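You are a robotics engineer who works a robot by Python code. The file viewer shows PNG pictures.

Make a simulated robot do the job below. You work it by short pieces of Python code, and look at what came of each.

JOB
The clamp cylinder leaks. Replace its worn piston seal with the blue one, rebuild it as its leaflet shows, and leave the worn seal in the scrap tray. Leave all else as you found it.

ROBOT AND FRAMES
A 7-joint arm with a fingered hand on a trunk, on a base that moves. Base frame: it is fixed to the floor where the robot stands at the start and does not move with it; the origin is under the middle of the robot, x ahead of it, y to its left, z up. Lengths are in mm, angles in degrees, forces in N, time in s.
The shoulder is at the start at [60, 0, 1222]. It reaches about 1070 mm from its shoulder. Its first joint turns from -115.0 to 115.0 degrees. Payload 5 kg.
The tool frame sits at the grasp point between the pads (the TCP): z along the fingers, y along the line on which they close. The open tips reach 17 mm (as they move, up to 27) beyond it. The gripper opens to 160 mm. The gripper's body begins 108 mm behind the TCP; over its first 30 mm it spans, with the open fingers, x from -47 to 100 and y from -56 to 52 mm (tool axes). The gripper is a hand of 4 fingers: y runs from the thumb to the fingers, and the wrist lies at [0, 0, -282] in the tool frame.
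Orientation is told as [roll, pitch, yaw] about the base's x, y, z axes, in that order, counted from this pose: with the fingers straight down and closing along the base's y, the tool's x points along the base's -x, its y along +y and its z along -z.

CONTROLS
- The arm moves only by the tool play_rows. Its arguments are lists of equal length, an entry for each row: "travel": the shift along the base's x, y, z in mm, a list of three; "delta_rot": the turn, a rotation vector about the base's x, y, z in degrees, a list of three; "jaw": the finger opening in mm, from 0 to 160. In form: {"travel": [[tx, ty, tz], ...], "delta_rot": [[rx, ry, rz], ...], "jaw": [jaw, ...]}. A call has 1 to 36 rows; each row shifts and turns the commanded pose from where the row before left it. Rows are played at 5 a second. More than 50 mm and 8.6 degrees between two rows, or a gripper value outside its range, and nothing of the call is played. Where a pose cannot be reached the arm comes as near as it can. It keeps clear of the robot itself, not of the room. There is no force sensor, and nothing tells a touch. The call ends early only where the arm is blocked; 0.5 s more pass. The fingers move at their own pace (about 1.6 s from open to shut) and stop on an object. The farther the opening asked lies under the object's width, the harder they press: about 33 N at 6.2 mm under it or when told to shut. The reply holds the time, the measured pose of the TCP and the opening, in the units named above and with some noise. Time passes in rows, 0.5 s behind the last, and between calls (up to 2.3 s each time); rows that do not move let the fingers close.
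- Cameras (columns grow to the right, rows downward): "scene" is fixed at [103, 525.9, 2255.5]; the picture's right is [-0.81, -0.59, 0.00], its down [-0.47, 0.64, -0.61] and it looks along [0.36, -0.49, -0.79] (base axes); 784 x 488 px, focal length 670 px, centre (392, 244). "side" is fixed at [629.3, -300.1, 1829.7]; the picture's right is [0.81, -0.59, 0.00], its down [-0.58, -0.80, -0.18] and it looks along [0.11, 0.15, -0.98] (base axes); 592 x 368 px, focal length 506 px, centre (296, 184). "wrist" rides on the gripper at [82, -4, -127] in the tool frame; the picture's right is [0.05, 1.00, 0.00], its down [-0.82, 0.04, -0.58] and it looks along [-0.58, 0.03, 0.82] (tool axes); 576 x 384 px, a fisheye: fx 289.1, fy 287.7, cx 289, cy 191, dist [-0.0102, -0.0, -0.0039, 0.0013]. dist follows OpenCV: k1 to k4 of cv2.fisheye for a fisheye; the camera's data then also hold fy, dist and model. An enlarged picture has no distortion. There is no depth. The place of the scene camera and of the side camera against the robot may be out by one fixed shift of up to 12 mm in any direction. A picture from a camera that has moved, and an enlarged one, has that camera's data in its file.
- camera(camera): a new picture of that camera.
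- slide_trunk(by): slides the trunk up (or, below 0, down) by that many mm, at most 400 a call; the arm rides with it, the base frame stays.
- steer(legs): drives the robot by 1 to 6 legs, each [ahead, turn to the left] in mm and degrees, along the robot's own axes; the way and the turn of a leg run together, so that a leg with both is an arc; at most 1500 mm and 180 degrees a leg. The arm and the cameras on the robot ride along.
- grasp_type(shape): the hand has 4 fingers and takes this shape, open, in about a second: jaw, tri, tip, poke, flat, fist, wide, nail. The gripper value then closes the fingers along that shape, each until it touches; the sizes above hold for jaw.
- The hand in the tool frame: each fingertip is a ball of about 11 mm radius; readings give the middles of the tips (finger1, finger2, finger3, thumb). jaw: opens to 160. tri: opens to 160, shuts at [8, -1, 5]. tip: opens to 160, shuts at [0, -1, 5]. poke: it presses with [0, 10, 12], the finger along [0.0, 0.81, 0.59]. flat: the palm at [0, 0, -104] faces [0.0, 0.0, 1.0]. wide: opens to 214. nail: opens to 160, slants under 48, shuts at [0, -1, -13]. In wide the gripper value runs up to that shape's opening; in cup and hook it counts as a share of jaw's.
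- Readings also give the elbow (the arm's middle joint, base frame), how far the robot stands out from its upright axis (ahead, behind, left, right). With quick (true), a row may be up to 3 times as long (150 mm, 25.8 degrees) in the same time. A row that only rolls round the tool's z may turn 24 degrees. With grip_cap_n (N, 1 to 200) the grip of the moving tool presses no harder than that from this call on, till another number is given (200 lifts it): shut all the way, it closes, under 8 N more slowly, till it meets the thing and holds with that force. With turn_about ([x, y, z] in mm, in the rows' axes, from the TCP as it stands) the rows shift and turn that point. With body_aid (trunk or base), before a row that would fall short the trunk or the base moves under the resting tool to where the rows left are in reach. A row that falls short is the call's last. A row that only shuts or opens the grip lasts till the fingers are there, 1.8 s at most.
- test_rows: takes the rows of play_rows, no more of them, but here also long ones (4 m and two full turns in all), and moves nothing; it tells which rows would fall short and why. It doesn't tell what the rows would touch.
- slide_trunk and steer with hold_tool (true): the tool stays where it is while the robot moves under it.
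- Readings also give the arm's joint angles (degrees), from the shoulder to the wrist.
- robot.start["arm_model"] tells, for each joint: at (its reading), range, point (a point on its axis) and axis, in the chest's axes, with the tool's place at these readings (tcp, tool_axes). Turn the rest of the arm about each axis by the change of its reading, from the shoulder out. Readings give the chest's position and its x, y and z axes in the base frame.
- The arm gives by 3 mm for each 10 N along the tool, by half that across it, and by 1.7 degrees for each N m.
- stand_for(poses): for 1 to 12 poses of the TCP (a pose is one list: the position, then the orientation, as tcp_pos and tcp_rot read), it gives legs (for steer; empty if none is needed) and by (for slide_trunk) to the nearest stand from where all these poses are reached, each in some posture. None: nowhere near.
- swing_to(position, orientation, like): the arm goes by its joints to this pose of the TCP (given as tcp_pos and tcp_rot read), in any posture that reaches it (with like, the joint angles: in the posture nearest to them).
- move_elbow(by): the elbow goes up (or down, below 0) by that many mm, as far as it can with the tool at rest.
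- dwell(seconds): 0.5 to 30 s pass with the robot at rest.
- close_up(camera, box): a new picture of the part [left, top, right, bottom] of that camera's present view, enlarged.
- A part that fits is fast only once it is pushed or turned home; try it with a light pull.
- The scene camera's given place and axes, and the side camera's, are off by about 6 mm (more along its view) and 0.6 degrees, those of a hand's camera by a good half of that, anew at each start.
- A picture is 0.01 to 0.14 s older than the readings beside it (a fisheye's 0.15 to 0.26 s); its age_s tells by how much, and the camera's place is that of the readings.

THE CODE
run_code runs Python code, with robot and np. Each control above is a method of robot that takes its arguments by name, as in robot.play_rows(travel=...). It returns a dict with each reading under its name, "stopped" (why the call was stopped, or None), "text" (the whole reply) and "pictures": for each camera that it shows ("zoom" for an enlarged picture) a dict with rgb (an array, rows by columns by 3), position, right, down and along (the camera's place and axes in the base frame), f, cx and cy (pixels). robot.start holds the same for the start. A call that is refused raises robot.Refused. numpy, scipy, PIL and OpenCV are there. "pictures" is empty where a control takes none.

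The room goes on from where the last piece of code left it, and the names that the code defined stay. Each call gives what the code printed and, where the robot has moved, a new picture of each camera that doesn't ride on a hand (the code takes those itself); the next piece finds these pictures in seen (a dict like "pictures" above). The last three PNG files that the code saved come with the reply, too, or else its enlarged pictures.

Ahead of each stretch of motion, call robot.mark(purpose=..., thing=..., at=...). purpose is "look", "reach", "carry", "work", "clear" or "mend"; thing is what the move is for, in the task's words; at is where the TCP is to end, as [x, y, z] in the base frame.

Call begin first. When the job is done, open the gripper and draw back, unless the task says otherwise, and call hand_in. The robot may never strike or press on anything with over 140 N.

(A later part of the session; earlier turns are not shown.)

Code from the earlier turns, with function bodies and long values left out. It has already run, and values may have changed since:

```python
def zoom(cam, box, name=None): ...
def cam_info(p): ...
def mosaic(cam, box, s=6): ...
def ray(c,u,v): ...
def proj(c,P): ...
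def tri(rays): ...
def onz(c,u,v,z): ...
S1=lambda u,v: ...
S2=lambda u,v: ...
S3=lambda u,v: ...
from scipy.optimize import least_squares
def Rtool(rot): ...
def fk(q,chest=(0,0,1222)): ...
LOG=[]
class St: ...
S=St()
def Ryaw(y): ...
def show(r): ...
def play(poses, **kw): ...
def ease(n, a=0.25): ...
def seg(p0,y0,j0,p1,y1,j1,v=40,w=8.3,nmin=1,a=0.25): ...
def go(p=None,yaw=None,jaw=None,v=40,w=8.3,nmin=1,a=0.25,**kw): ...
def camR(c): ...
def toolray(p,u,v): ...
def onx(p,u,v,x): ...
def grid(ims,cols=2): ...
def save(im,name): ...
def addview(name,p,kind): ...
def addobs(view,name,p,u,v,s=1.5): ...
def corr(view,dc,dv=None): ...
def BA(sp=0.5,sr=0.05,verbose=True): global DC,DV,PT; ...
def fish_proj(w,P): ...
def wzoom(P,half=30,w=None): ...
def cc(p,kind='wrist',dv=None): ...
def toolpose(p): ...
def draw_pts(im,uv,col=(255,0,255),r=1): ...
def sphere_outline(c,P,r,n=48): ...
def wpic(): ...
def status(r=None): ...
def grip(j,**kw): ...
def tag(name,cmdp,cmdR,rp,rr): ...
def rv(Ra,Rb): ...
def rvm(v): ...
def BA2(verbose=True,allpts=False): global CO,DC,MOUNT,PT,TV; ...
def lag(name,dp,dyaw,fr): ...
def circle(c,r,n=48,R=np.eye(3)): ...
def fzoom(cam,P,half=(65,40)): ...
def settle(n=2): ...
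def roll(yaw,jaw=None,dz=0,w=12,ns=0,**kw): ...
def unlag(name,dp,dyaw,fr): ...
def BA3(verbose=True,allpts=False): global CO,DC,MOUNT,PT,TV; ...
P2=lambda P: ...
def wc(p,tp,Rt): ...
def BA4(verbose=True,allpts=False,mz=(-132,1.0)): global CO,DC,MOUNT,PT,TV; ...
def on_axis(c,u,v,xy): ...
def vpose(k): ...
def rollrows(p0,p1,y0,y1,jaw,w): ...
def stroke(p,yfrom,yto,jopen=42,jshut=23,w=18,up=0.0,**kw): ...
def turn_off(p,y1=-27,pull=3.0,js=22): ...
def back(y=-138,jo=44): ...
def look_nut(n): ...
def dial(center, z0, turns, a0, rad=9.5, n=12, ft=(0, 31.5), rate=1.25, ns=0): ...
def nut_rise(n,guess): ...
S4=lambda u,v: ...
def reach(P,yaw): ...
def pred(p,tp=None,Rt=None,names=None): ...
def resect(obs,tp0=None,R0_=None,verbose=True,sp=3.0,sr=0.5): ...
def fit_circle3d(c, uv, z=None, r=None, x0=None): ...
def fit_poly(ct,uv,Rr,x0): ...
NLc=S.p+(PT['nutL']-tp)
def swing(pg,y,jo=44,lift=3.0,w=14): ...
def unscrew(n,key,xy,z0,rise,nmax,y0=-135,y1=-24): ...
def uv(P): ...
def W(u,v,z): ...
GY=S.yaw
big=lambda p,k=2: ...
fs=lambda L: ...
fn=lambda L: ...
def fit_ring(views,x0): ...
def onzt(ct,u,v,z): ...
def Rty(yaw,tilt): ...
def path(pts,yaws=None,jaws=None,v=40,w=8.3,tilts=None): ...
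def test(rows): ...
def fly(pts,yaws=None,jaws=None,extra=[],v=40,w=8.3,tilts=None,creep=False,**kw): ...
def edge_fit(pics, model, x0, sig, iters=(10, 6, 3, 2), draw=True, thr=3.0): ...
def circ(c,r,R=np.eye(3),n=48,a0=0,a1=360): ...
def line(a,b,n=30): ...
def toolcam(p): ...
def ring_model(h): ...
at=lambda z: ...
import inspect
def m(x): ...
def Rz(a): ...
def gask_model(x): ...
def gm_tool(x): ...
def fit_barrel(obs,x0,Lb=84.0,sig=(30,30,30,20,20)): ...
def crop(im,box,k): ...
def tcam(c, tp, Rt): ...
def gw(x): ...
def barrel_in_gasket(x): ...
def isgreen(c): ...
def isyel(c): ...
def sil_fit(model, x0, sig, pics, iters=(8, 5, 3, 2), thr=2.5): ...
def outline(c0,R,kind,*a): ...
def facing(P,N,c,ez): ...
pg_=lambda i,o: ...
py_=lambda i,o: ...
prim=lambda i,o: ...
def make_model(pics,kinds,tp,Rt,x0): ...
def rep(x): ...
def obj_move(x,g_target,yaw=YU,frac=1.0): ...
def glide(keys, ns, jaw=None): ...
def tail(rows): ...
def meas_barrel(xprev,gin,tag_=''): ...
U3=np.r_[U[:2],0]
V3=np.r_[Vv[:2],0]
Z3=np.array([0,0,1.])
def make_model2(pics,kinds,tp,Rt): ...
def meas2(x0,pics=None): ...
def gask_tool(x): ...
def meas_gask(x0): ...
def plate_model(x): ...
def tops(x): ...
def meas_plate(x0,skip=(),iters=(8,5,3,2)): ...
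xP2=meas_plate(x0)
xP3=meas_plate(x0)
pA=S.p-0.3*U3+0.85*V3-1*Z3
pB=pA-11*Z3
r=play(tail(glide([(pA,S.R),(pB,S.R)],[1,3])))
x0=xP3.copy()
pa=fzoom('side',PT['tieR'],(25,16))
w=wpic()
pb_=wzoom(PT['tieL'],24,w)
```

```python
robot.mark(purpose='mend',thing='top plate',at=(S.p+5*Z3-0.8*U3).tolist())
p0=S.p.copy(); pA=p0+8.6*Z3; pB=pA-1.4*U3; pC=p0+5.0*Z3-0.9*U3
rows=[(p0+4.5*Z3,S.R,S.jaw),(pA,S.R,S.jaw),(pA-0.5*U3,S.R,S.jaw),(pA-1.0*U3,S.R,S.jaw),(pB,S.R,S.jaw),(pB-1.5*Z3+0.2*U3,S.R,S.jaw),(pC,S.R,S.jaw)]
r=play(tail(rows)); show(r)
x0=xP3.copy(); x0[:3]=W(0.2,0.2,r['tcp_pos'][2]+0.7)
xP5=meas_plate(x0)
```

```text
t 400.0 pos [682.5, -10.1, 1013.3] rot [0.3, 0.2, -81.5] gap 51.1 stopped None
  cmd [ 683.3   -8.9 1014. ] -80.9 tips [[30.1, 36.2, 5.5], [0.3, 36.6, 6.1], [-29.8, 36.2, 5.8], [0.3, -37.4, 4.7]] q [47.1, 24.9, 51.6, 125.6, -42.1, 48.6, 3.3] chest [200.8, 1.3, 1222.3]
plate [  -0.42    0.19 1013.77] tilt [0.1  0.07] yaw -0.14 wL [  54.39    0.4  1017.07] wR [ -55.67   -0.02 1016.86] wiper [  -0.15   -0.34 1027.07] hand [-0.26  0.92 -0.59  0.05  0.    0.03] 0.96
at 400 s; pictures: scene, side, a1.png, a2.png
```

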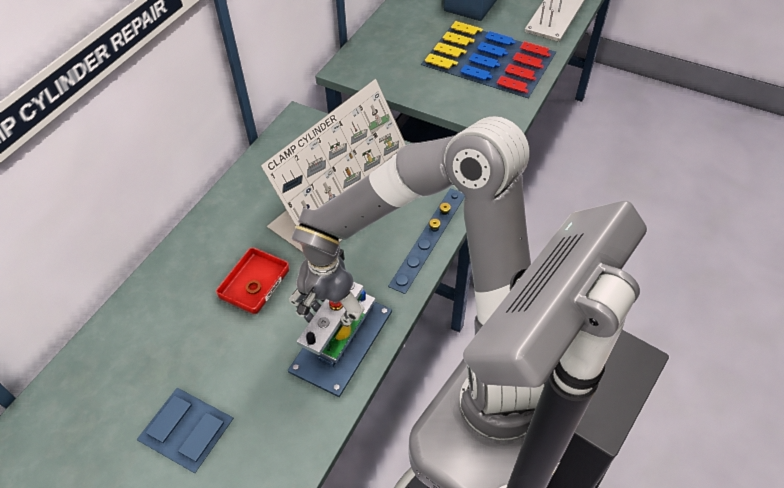

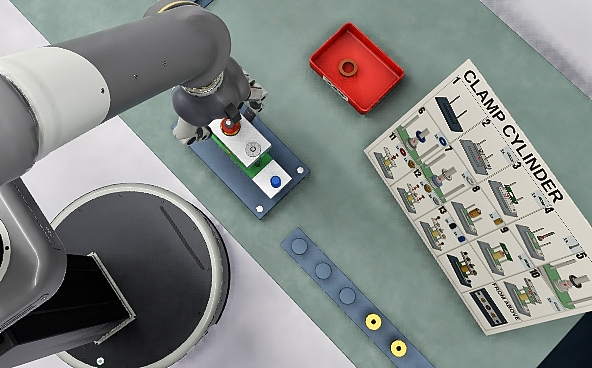

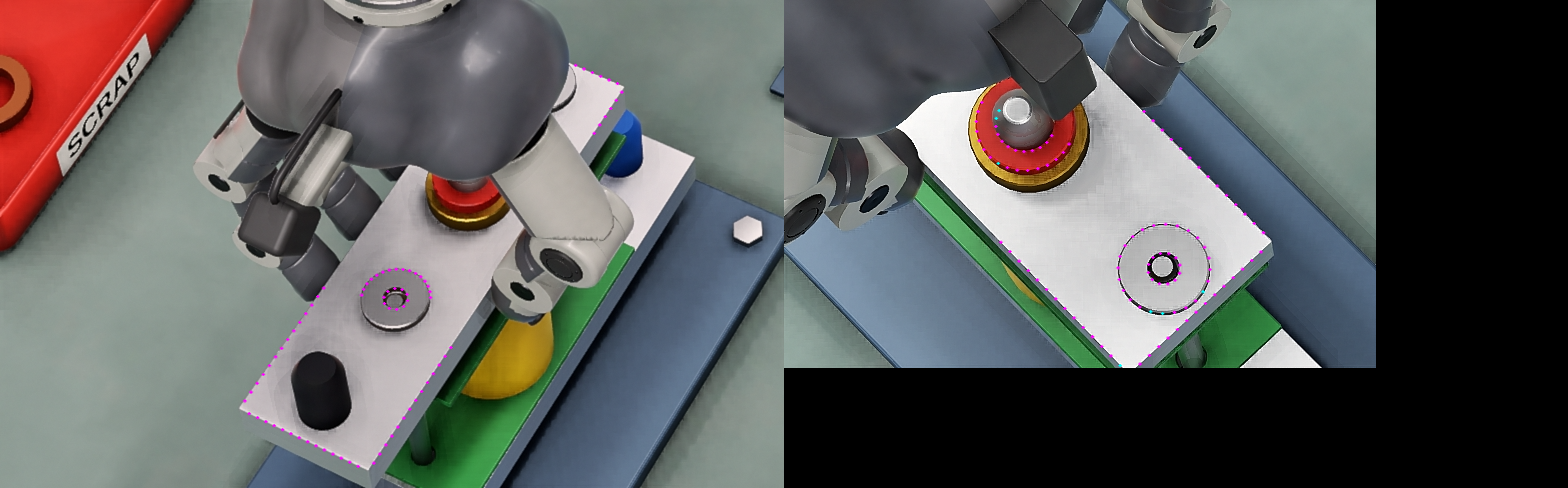

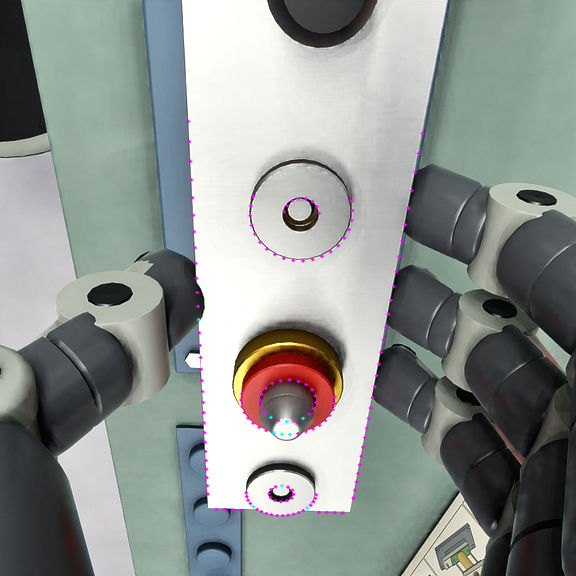

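```python
robot.mark(purpose='carry',thing='top plate',at=(S.p-15.5*Z3+0.8*U3).tolist())
pA=S.p+0.8*U3-2*Z3; pB=pA-6.3*Z3
r=play(tail(glide([(pA,S.R),(pB,S.R)],[1,2]))); show(r)
x0=xP5.copy(); x0[:3]=W(0.3,0.2,r['tcp_pos'][2]+0.7)
xP6=meas_plate(x0)
```

```text
t 401.5 pos [682.3, -8.6, 1005.1] rot [0.3, 0.2, -81.6] gap 51.1 stopped None
  cmd [ 683.2   -8.1 1005.7] -80.9 tips [[30.1, 36.2, 5.5], [0.3, 36.6, 6.1], [-29.8, 36.2, 5.8], [-0.2, -37.6, 3.8]] q [46.0, 25.7, 50.6, 125.8, -42.9, 47.7, 4.6] chest [200.8, 1.3, 1222.3]
plate [   0.47    0.59 1006.61] tilt [0.02 0.3 ] yaw -0.12 wL [  55.22    0.81 1009.87] wR [ -54.86    0.36 1009.75] wiper [   0.28    0.11 1019.92] hand [-0.58  0.45  0.77  0.02 -0.01  0.04] 0.96
at 402 s; pictures: scene, side, a1.png, a2.png
```

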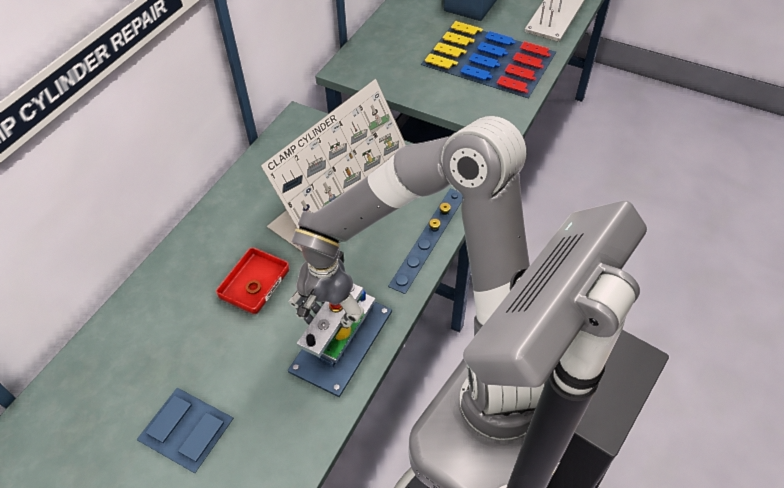

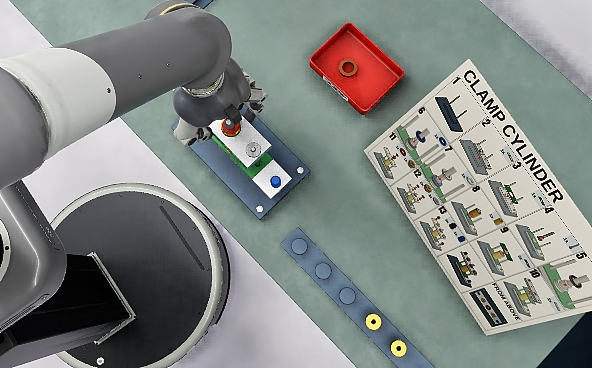

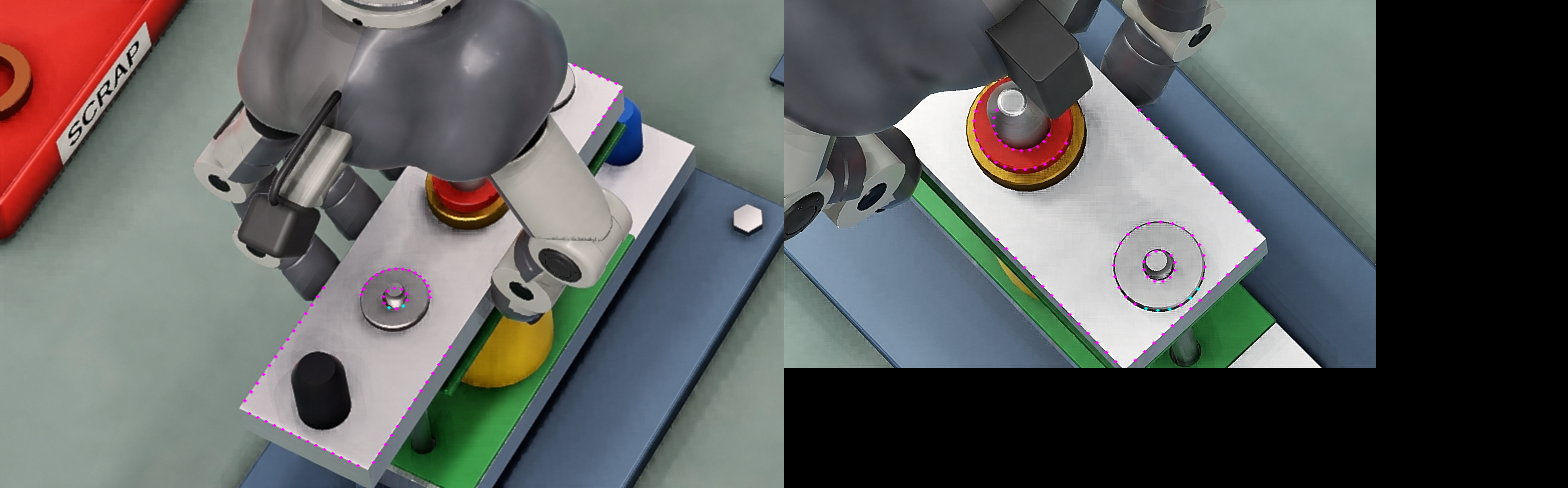

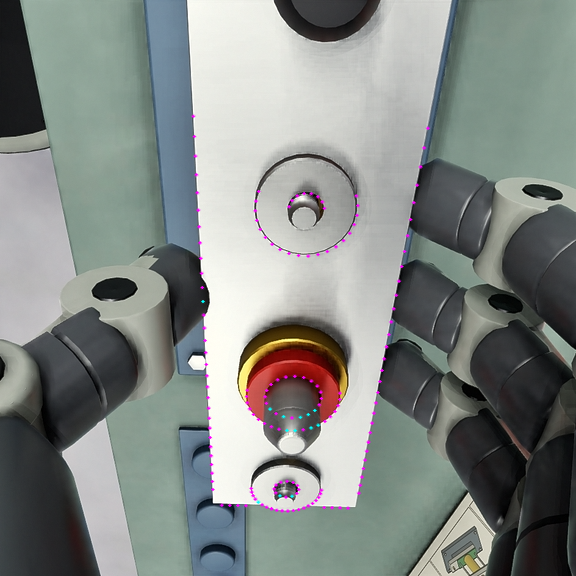

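```python
Rn=Rz(0.25)@S.R
pA=S.p-0.8*V3-1.2*Z3; pB=pA-7.8*Z3
r=play(tail(glide([(pA,Rn),(pB,Rn)],[1.5,3]))); show(r)
x0=xP6.copy(); x0[:3]=W(0.3,0.1,998.5)
xP7=meas_plate(x0)
w=wpic(); save(grid([wzoom(W(55,0,1003),30,w),wzoom(W(-55,0,1003),24,w),fzoom('scene',W(55,0,1003),(25,16)),fzoom('side',W(-55,0,1003),(25,16))],2),'a3.png')
```

```text
t 403.4 pos [681.4, -8.0, 997.6] rot [0.4, 0.0, -81.0] gap 51.1 stopped None
  cmd [682.4  -8.2 996.7] -80.9 tips [[30.1, 36.2, 5.5], [0.3, 36.6, 6.1], [-29.8, 36.2, 5.8], [-0.2, -37.6, 3.8]] q [45.2, 26.6, 49.6, 126.1, -43.9, 46.6, 5.5] chest [200.6, 1.3, 1222.4]
plate [  0.07  -0.   998.67] tilt [-0.22  0.1 ] yaw 0.37 wL [  54.96   -0.19 1001.68] wR [ -55.16    0.29 1002.07] wiper [  -0.1    -0.48 1011.98] hand [-0.61  2.05 -1.07  0.07  0.    0.  ] 0.97
at 403 s; pictures: scene, side, a1.png, a2.png, a3.png
```

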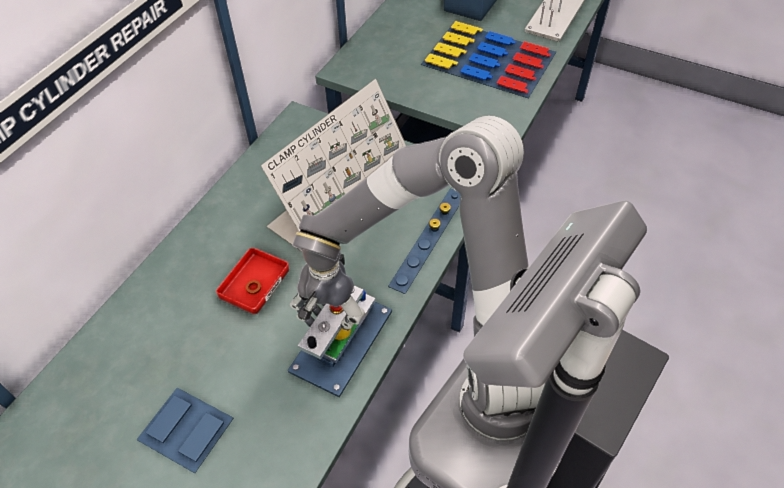

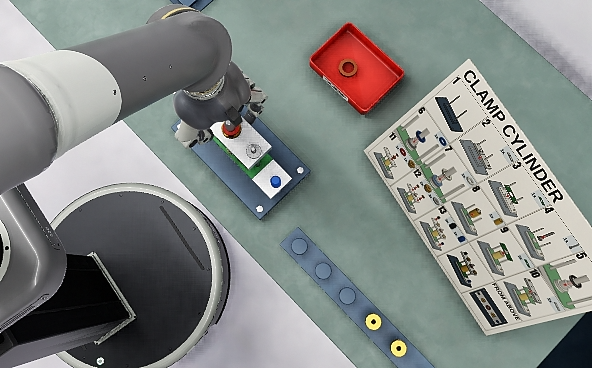

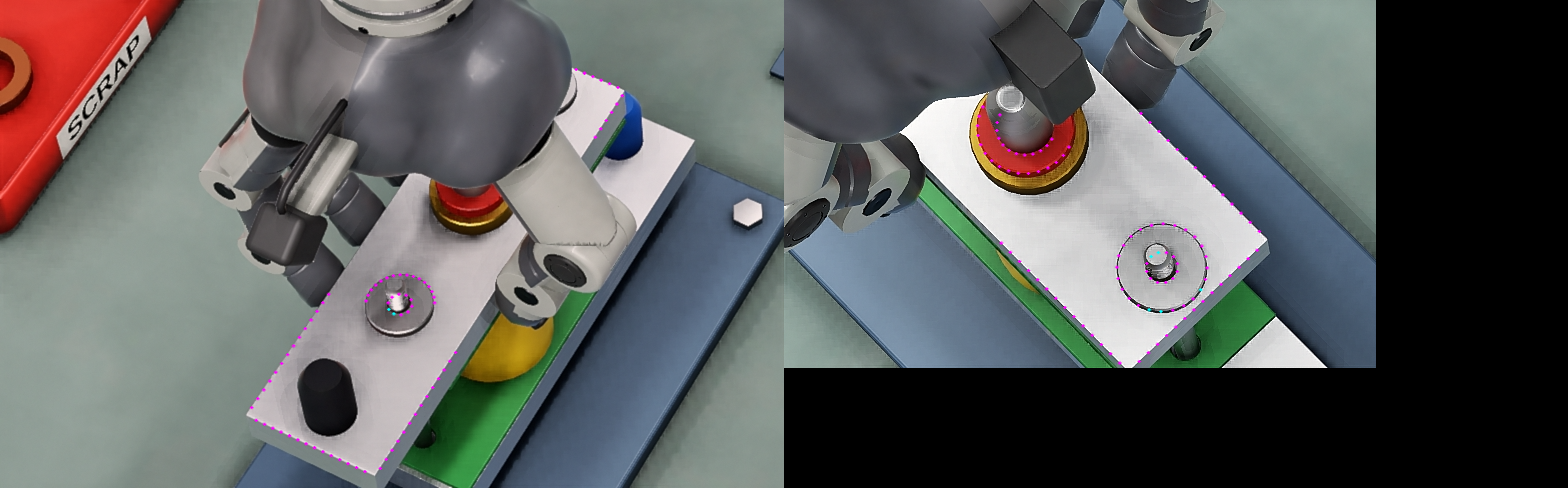

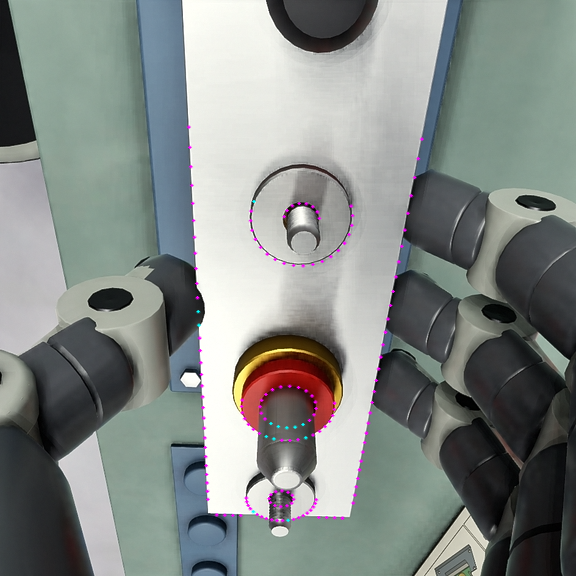

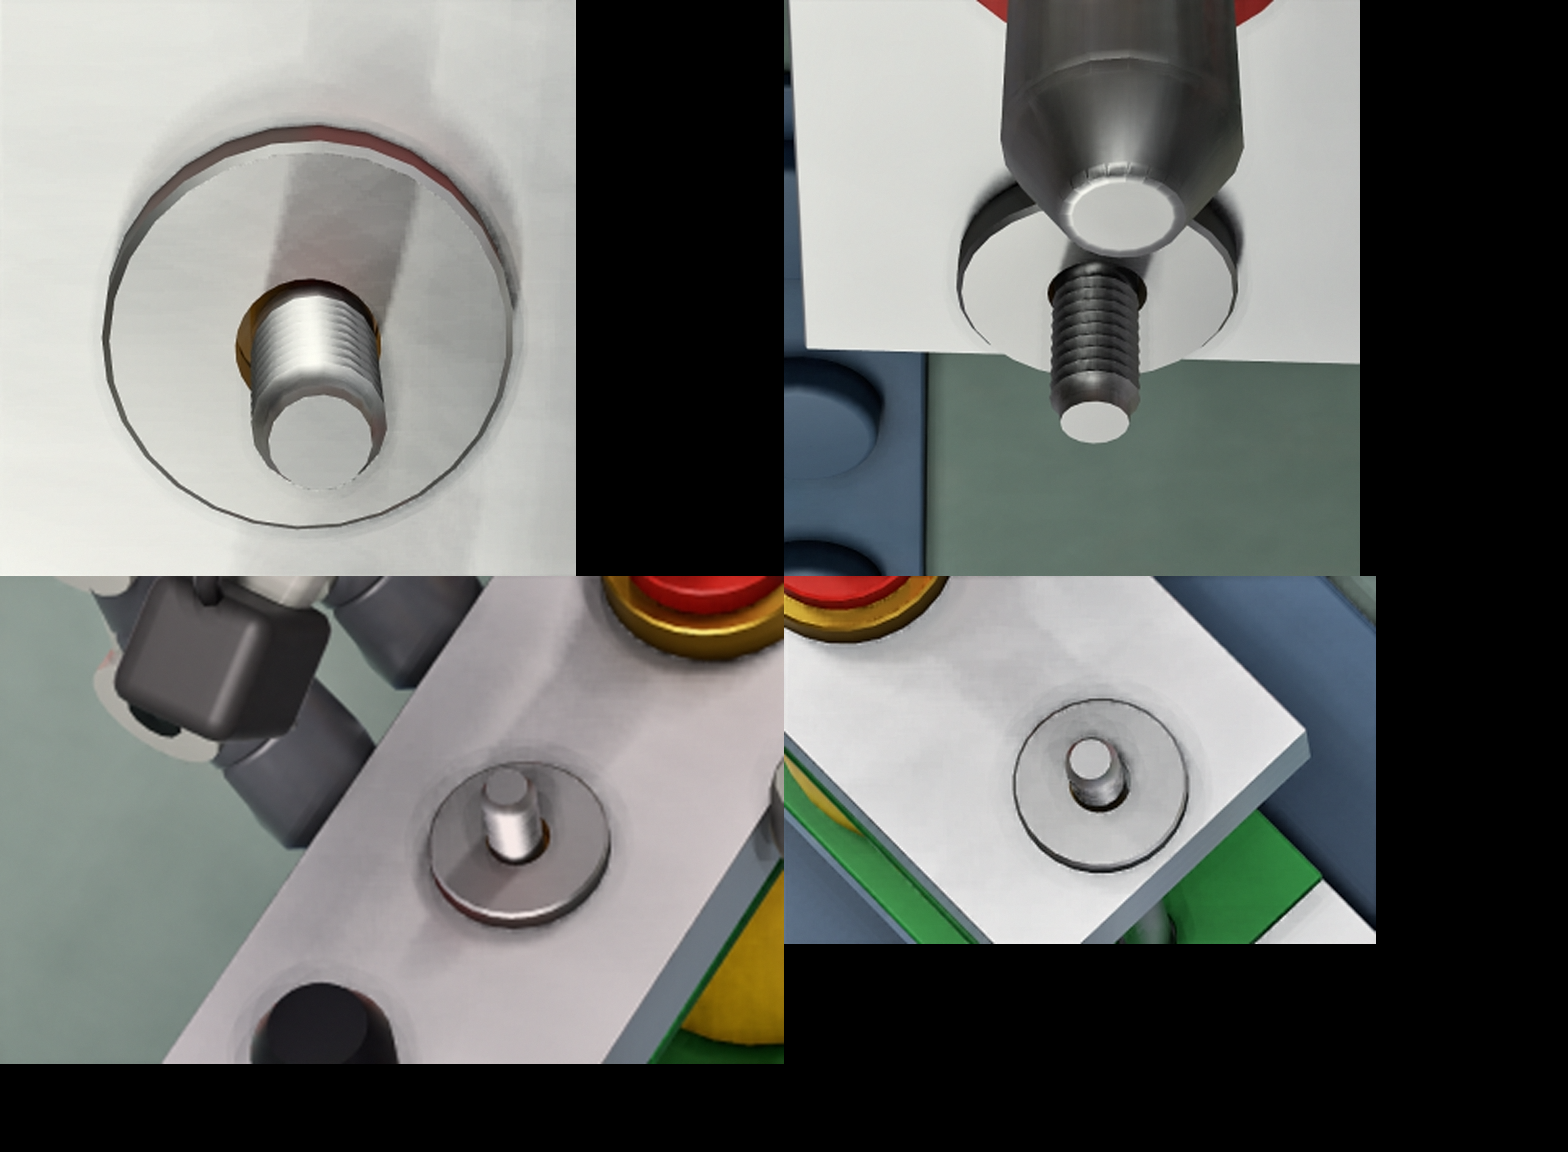

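```python
robot.mark(purpose='clear',thing='top plate',at=S.p.tolist())
r=robot.grasp_type(shape='tip'); S.jaw=160; show(r)
xP8=meas_plate(xP7)
pn=fzoom('side',(PT['parkR']+PT['parkL'])/2,(45,28)); ps=fzoom('scene',(PT['parkR']+PT['parkL'])/2,(40,25))
save(grid([pn,ps],2),'a3.png')
print(PT['parkR'],PT['parkL'],NLc)
for L in LOG:
    if L['tcp_pos'][1]<-400: print(L['time_s'],L['tcp_pos'],L['tcp_rot'],L['finger_gap'])
```

```text
t 404.3 pos [681.5, -10.1, 996.5] rot [0.4, 0.0, -81.0] gap 159.2 stopped None
  cmd [682.4  -8.2 996.7] -80.9 tips [[30.0, 115.7, -7.5], [-0.3, 87.9, 7.0], [-29.7, 117.3, -8.1], [0.4, -89.9, 5.7]] q [45.1, 26.7, 49.4, 126.3, -43.9, 46.3, 5.6] chest [200.4, 1.4, 1222.3]
plate [  0.57   0.01 999.02] tilt [-1.16  0.13] yaw 0.37 wL [  55.43   -0.29 1001.14] wR [ -54.57    0.27 1003.31] wiper [   0.48   -0.52 1012.33] hand [ 0.15  1.12 -1.83 -0.   -0.    0.03] 0.98
[ 699.81065616 -450.17609154  879.37674144] [ 708.94854523 -514.30968371  879.37674144] [ 677.919471     20.95871111 1018.57980017]
148.4 [698.2, -449.4, 878.1] [0.0, 0.2, -81.0] 25.0
149.4 [699.3, -450.6, 875.4] [0.1, 0.2, -80.9] 23.8
150.9 [699.3, -449.8, 872.8] [0.1, 0.2, -80.9] 45.0
251.6 [707.7, -514.0, 874.6] [-0.1, 0.0, -81.5] 26.5
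253.0 [709.5, -514.7, 873.7] [-0.1, 0.0, -81.5] 45.0
254.7 [702.4, -430.6, 985.6] [-0.1, -0.1, -81.5] 45.3
at 404 s; pictures: scene, side, a1.png, a2.png, a3.png
```

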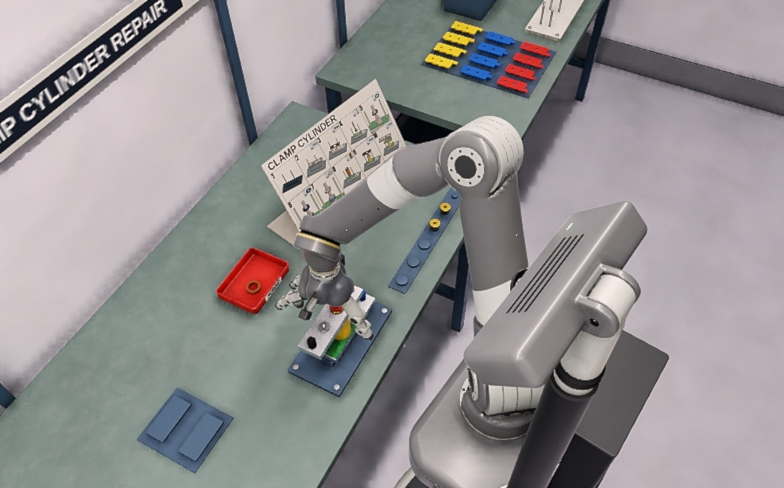

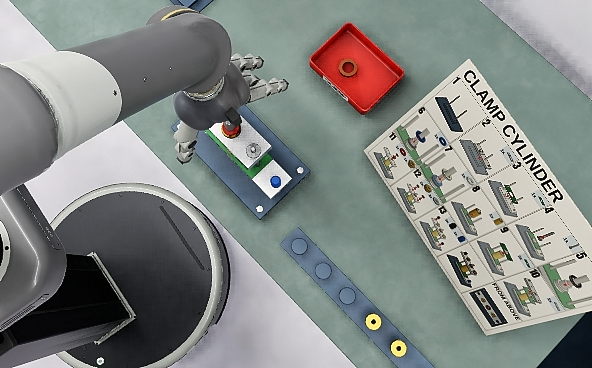

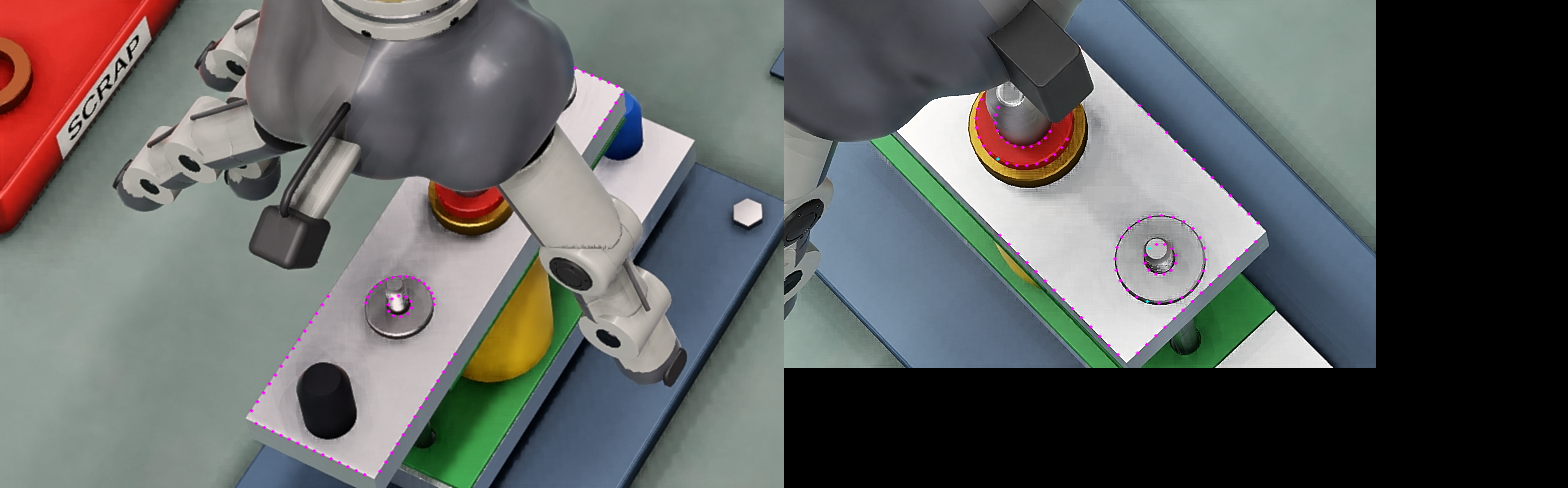

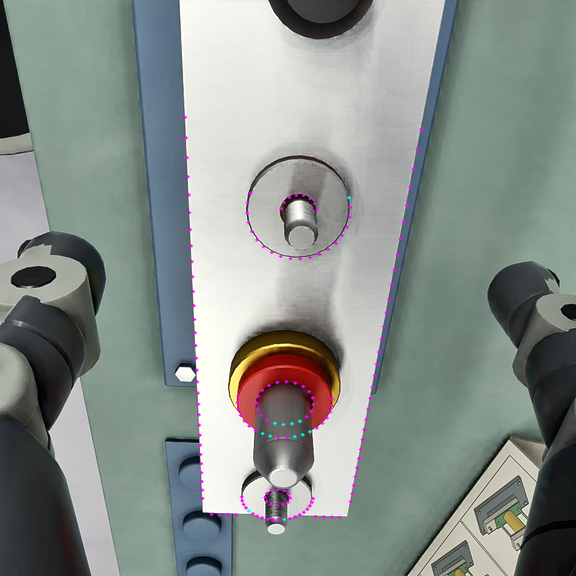

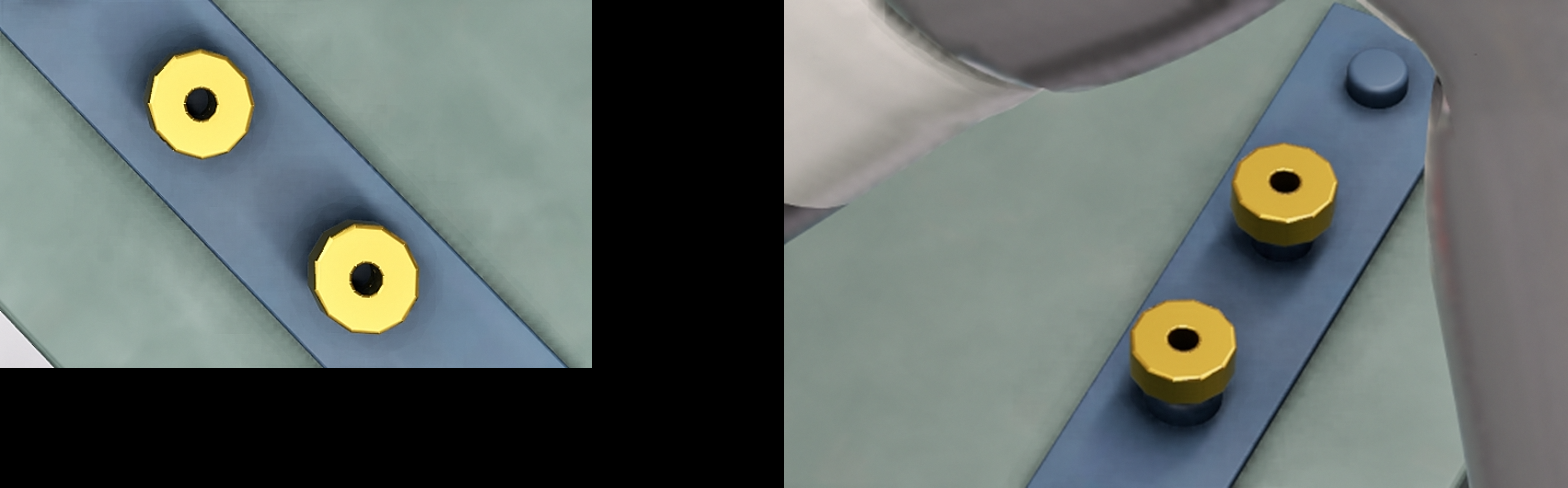

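```python
def dodec(c0,ap,ang,R=np.eye(3),sides=range(12),n=3):
    P=[];T=[]
    for k in sides:
        a=np.radians(ang+30*k); nn=np.array([np.cos(a),np.sin(a),0]); t=np.array([-np.sin(a),np.cos(a),0])
        for s in np.linspace(-2.2,2.2,n): P.append(ap*nn+s*t); T.append(t)
    return c0+np.array(P)@R.T,np.array(T)@R.T
NUT={}
for nme in ('parkR','parkL'):
    pa=fzoom('side',PT[nme],(25,16)); pb_=fzoom('scene',PT[nme],(25,16)); best=None
    for a0 in (0,10,20):
        def nm(x): return [dodec(x[:3],x[4],x[3])+([0],),circ(x[:3],x[5],n=20),dodec(x[:3],x[4],x[3],sides=(7,8,9,10,11,0))+([1],)]
        x,ims,q=edge_fit([(pa,cc(pa,'side')),(pb_,cc(pb_,'scene'))],nm,np.r_[PT[nme],a0,13.3,4.3],[2,2,3,15,1,.5],iters=(8,5,3,2))
        if best is None or q>best[2]: best=(x,ims,q)
    NUT[nme]=best[0]; print(nme,best[0].round(2),best[2]); save(grid(best[1],2),'a1.png' if nme=='parkR' else 'a2.png')
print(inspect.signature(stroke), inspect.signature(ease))
```

```text
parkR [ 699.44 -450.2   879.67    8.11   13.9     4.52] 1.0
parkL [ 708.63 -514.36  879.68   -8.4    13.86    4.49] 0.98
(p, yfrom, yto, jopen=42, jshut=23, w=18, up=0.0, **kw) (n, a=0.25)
at 404 s; pictures: a1.png, a2.png
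```

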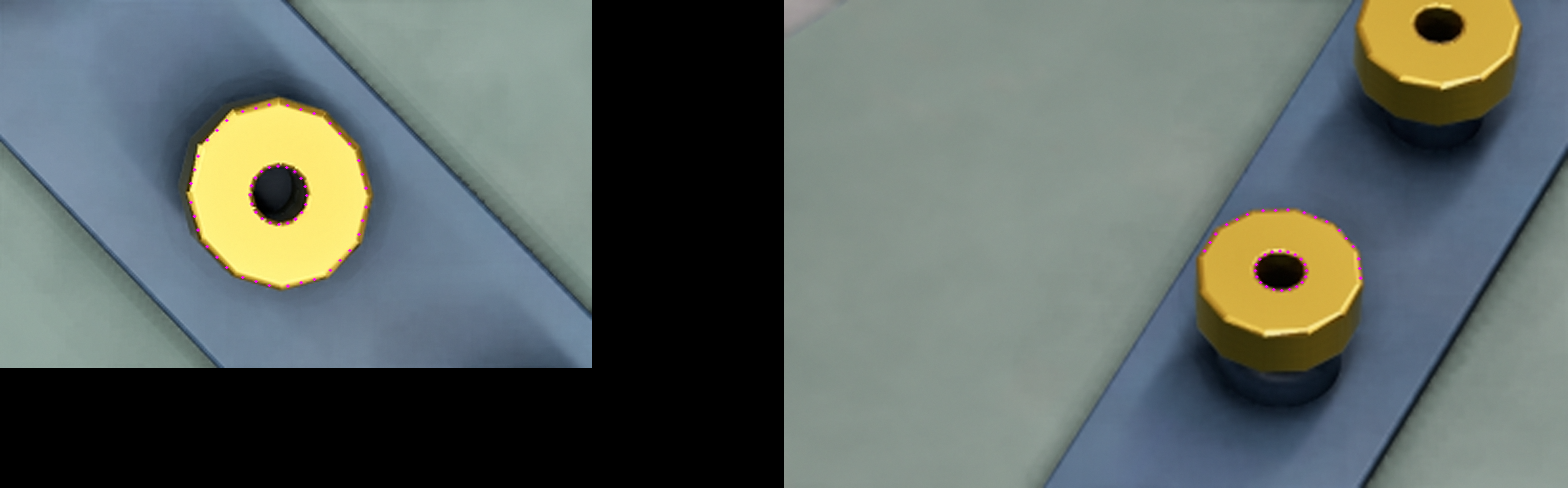

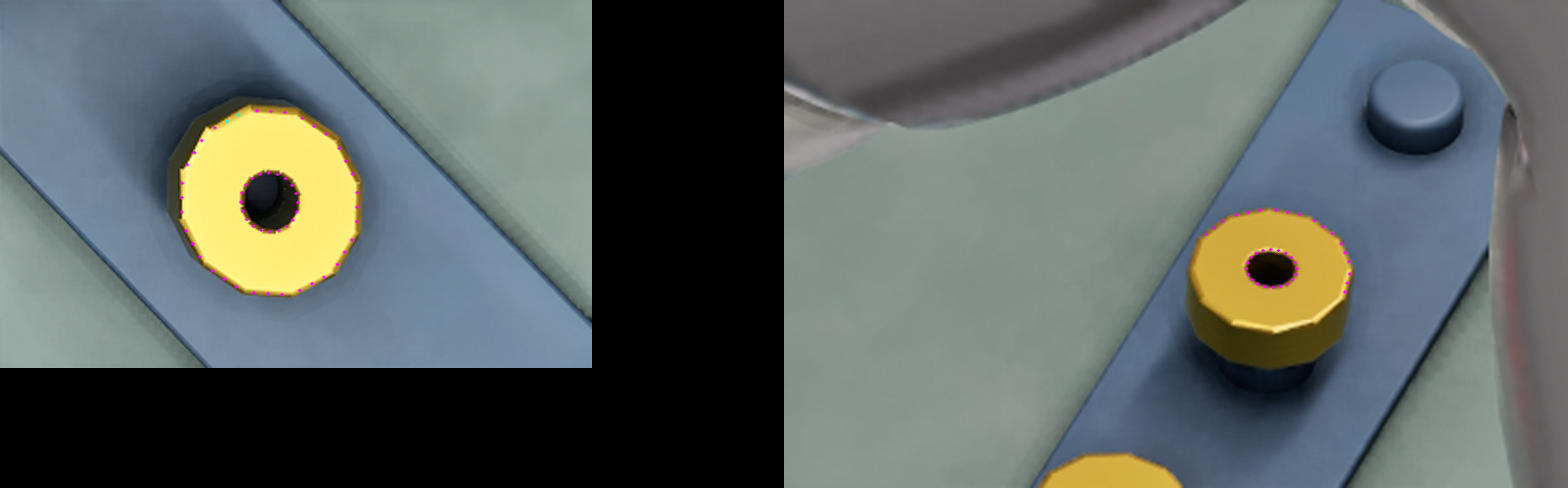

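```python
S.yaw=float(GY)+0.3; S.tilt=0
NP=np.array([701.3,-450.1,876.8])
robot.mark(purpose='reach',thing='right nut',at=NP.tolist())
r=fly([W(5,0,1035),W(-150,-15,1025),NP+[0,0,55],NP],yaws=[GY,GY,-81.4,-81.4],jaws=[150,100,44,44],v=[25,40,40,15],creep=True)
def nut_tool(x0,half=40):
    w=wpic(); p=wzoom(S.p+[0,0,-3],half,w); c=toolcam(p)
    def nm(x):
        R=rvm([x[4],x[5],0]); a=dodec(x[:3],13.6,x[3],R,sides=(4,5,6,7,8)); b=dodec(x[:3]+R@[0,0,17.0],14.0,x[3],R,sides=(11,0,1))
        return [a,circ(x[:3],4.5,R,20),b]
    x,ims,q=edge_fit([(p,c)],nm,np.array(x0,float),[3,3,3,8,2,2],iters=(12,8,5,3,2)); print('nut in tool',x.round(2),q); return x,ims[0],p
xn,im,p=nut_tool([0,-1.6,-3.3,0,0,0]); save(grid([im,fzoom('scene',PT['parkR'],(40,25))],2),'a1.png')
```

```text
t 408.7 pos [700.2, -452.3, 876.3] rot [0.0, -0.1, -82.0] gap 44.4 stopped None
  cmd [ 701.3 -450.1  876.8] -81.4 tips [[30.5, 121.5, -11.8], [0.1, 31.8, 6.3], [-30.1, 124.1, -15.1], [0.9, -34.1, 4.2]] q [67.7, 59.1, 33.4, 83.6, -54.0, 57.2, -44.3] chest [200.2, -0.8, 1222.3]
nut in tool [ 0.6  -1.25 -2.95  0.06 -1.52 -0.79] 0.92
at 409 s; pictures: scene, side, a1.png
```

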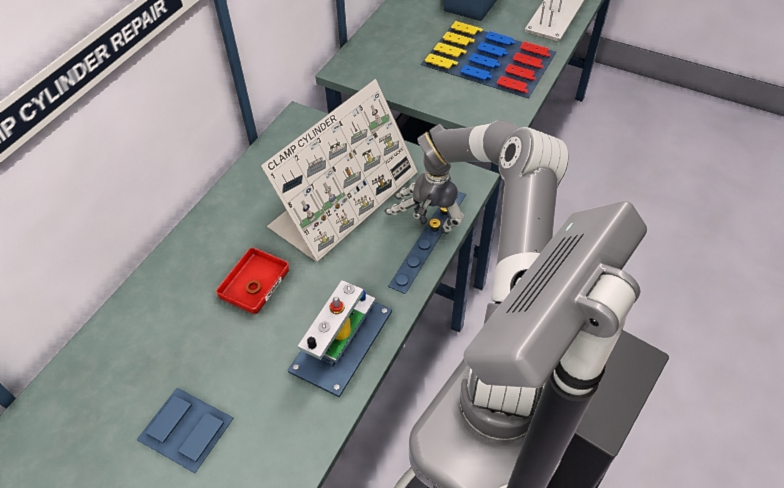

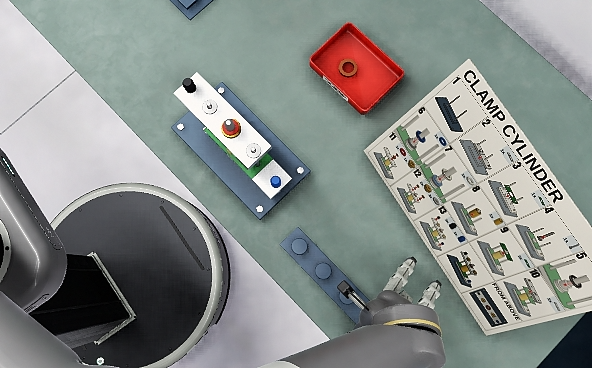

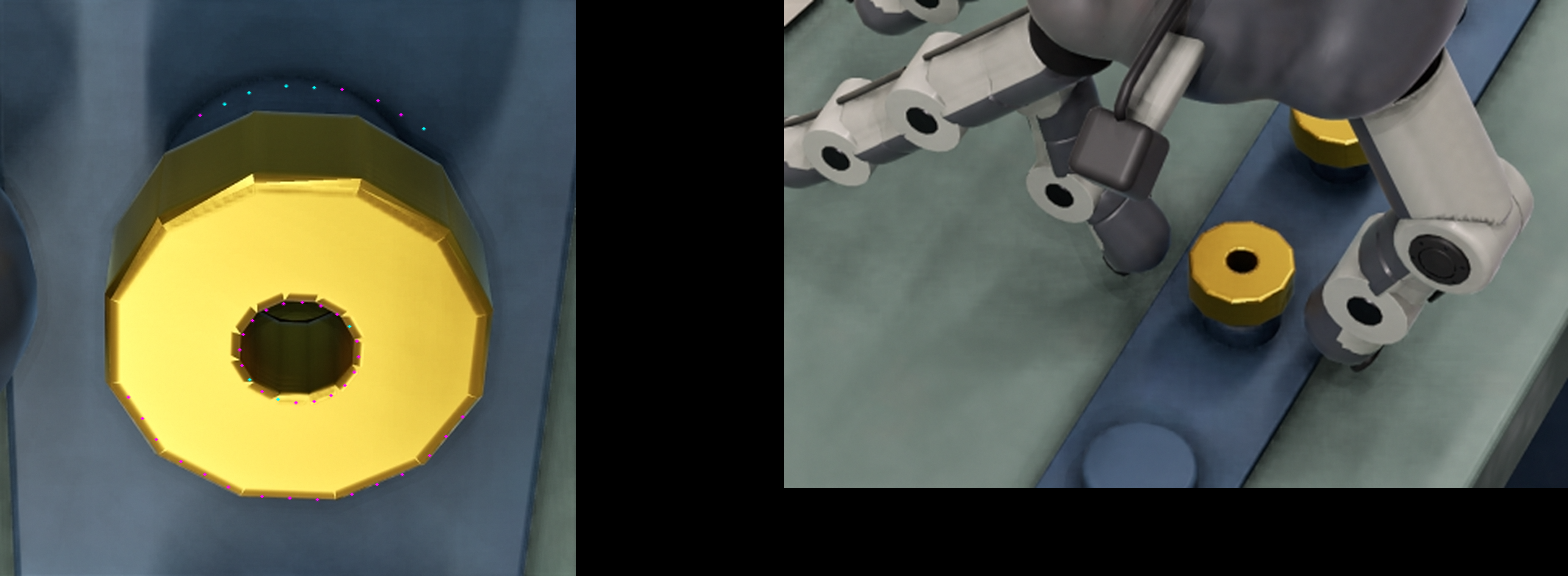

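```python
pg=S.p+0.4*U3
r=play([(pg,S.R,34),(pg,S.R,15),(pg,S.R,15)],grip_cap_n=200); show(r)
NRc=np.array([694.9,-85.6,0]); TR=W(-54.9,0.18,1016.1); TL=W(55.2,0.1,1016.2)
print(TR,TL)
NRc=TR-Ryaw(-27.4)@[0,-1.5,0]+[0.6,0.8,0]; NRc[2]=0; print(NRc)
robot.mark(purpose='carry',thing='right nut',at=(NRc+[0,0,1021]).tolist())
if 22<r['finger_gap']<28:
    r=fly([pg+[0,0,35],W(-190,-15,1060),NRc+[0,0,1072],NRc+[0,0,1038]],yaws=[-81.4,-45,-27,-27],v=[14,40,32,12],creep=True)
xn,im,p=nut_tool([0,-1.5,-3,0,0,0])
w=wpic(); pw=wzoom(TR+[0,0,5],60,w); save(grid([im,pw],2),'a1.png')
ps=fzoom('scene',TR+[0,0,15],(30,19)); pd=fzoom('side',TR+[0,0,15],(30,19)); save(grid([ps,pd],2),'a2.png')
```

```text
t 410.6 pos [700.2, -452.3, 876.2] rot [0.0, -0.1, -82.0] gap 26.3 stopped None
  cmd [ 701.2 -449.7  876.8] -81.4 tips [[29.7, 106.4, -0.6], [0.1, 21.1, 5.1], [-30.1, 107.0, -1.4], [0.2, -24.1, 2.4]] q [67.7, 59.1, 33.4, 83.6, -54.0, 57.2, -44.3] chest [200.3, -0.7, 1222.3]
[ 694.10106937  -87.27845322 1016.1       ] [ 677.39044513   21.54604512 1016.2       ]
[695.39136905 -85.14673014   0.        ]
t 414.9 pos [695.6, -85.3, 1036.8] rot [0.0, 0.0, -27.7] gap 26.3 stopped None
  cmd [ 695.4  -85.1 1038. ] -27 tips [[30.2, 105.2, 1.3], [0.1, 21.1, 5.1], [-29.6, 105.5, 0.6], [0.2, -24.1, 2.4]] q [62.9, 29.6, 61.0, 120.8, -50.2, 57.7, -58.7] chest [200.0, 0.5, 1222.2]
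nut in tool [-1.24  0.13 -1.25  3.09  4.51 -4.56] 0.8
at 415 s; pictures: scene, side, a1.png, a2.png
```

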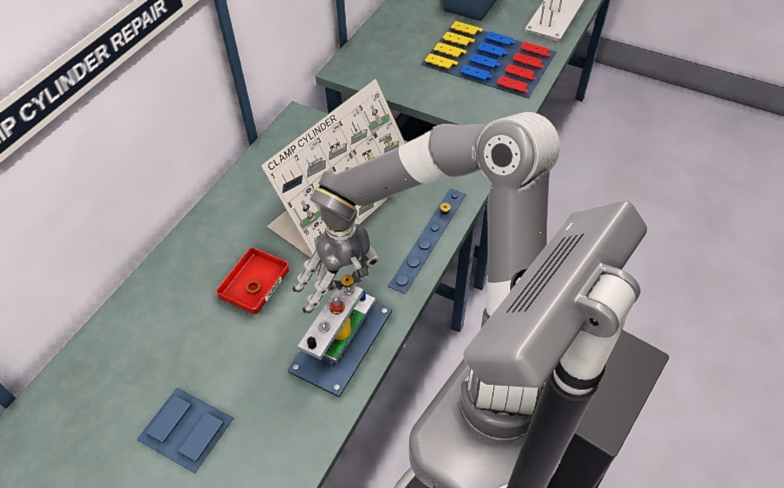

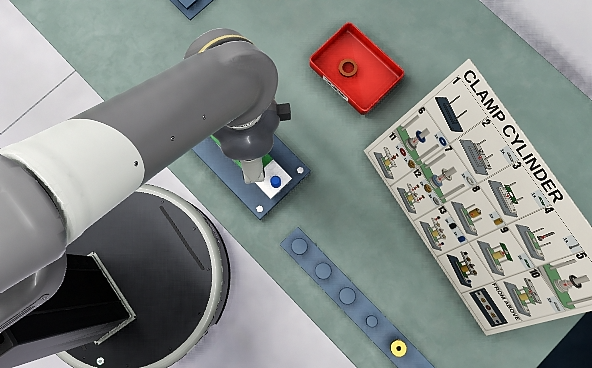

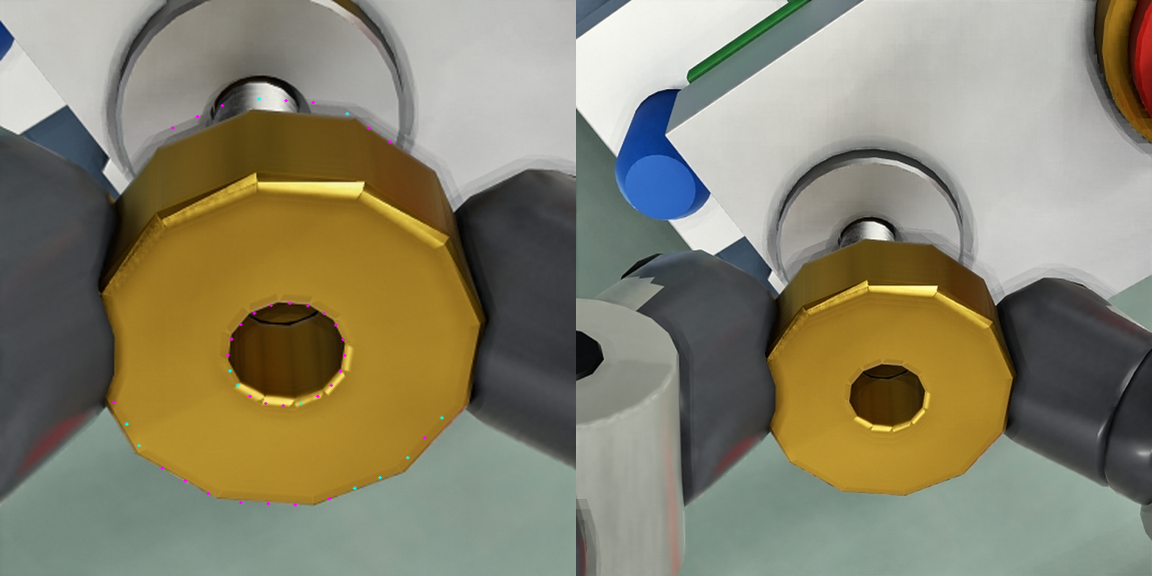

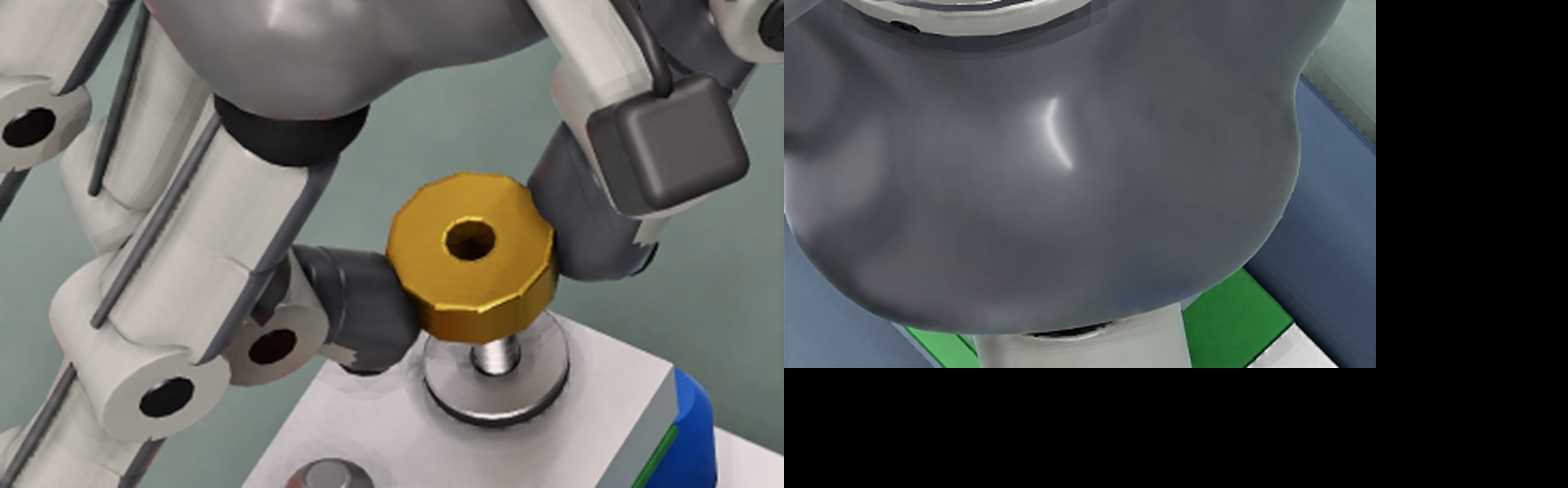

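```python
def nut_verts(x,Rv,h):
    R=rvm([x[4],x[5],0]); a=np.radians(x[3]+15+30*np.arange(12)); d=np.stack([np.cos(a),np.sin(a),0*a],1)*Rv
    return x[:3]+d@R.T, x[:3]+(d+[0,0,h])@R.T
def fit_nut_pts(c,top,bot,x0,dims=None):
    def f(x):
        Rv,h=(x[6],x[7]) if dims is None else dims
        T_,B_=nut_verts(x,Rv,h); res=[]
        for V_,L in ((T_,top),(B_,bot)):
            a=proj(c,V_)
            for q in L: i=np.linalg.norm(a-q,axis=1).argmin(); res+=list(a[i]-q)
        return np.r_[res,(x[6:]-x0[6:])*[20,0.1]]
    s=least_squares(f,x0); return s.x,np.abs(s.fun).max()
c=toolcam(p)
top=[(257,173),(365,182),(449,243),(484,326),(471,408),(406,473),(316,504),(217,499),(138,455),(103,293),(161,216)]; bot=[(255,109),(355,117),(437,171),(165,150)]
x,e=fit_nut_pts(c,top,bot,np.array([0,-1,-2.5,2,0,0,14.5,12.]));print(x.round(2),e)
top0=[(254,174),(361,179),(449,237),(492,316),(487,396),(423,463),(336,498),(242,496),(156,457),(107,385),(106,299),(159,218)]; bot0=[(252,112),(356,116),(441,166),(161,156)]
print(p['f'],p['cx'],p['cy'])
xx,e=fit_nut_pts(c,top0,bot0,np.array([0,-1,-2.5,0,0,0,14.5,12.]));print('before (approx. camera)',xx.round(2),e)
xn=x
# washer (concentric with the rod within .3) and plate corner for the hand's true pose
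w=status(); tp,Rt=toolpose(w)
xw=meas=None
def wm(x):
    R=rvm([-1.16,0.13,0]); Qh=rvm(x[3:6]); hw=lambda m: (((m[0]-tp-x[:3])@Qh)+tp,m[1]@Qh,[0])
    Rp=rvm([xP8[3],xP8[4],0])@Rz(xP8[5]); P=lambda a,b,h=0: xP8[:3]+Rp@[a,b,h]
    wr=P(-55+xP8[8],xP8[9],3.2)
    T_,B_=None,None
    Rn=Rt@rvm([xn[4],xn[5],0]); cn=tp+x[:3]+Qh@Rt@xn[:3]
    return [hw(line(P(-68,-27.85),P(-35,-27.85),14)),hw(line(P(-70,-25),P(-70,-5),10)),hw(circ(wr-Rp[:,2]*3.0,13.0,Rp,20,-185,-75)),
            circ(cn+Qh@Rn@[0,0,-0.6],4.5,Qh@Rn,20)+([1],),dodec(cn,14.0,xn[3],Qh@Rn,sides=(4,5,6,7,8))+([1],),
            circ(wr,13.0,Rp,20,-80,100)+([1],)]
xh,ims,q=edge_fit([(pw,wc(pw,tp,Rt)),(ps,cc(ps,'scene'))],wm,np.zeros(6),[2,2,2,.2,.2,.2],iters=(10,6,3,2)); print(xh.round(2),q); save(grid(ims,2),'a1.png')
```

```text
[ 2.81  0.04 -6.8   3.24  1.18 -1.02 14.5  10.57] 3.5132288528295987
2038.2 266.0 404.5
before (approx. camera) [ 3.24  0.64 -7.07 -0.69  0.02  0.61 14.5   9.63] 5.346033693410817
  cam-derived tcp [ 695.9  -87.  1037. ] rot [ -0.02  -0.12 -27.72] minus cmd [ 0.5 -1.8 -1. ]
[ 4.48 -1.98 -7.85 -0.05 -0.79 -0.05] 0.91
at 415 s; pictures: a1.png
```

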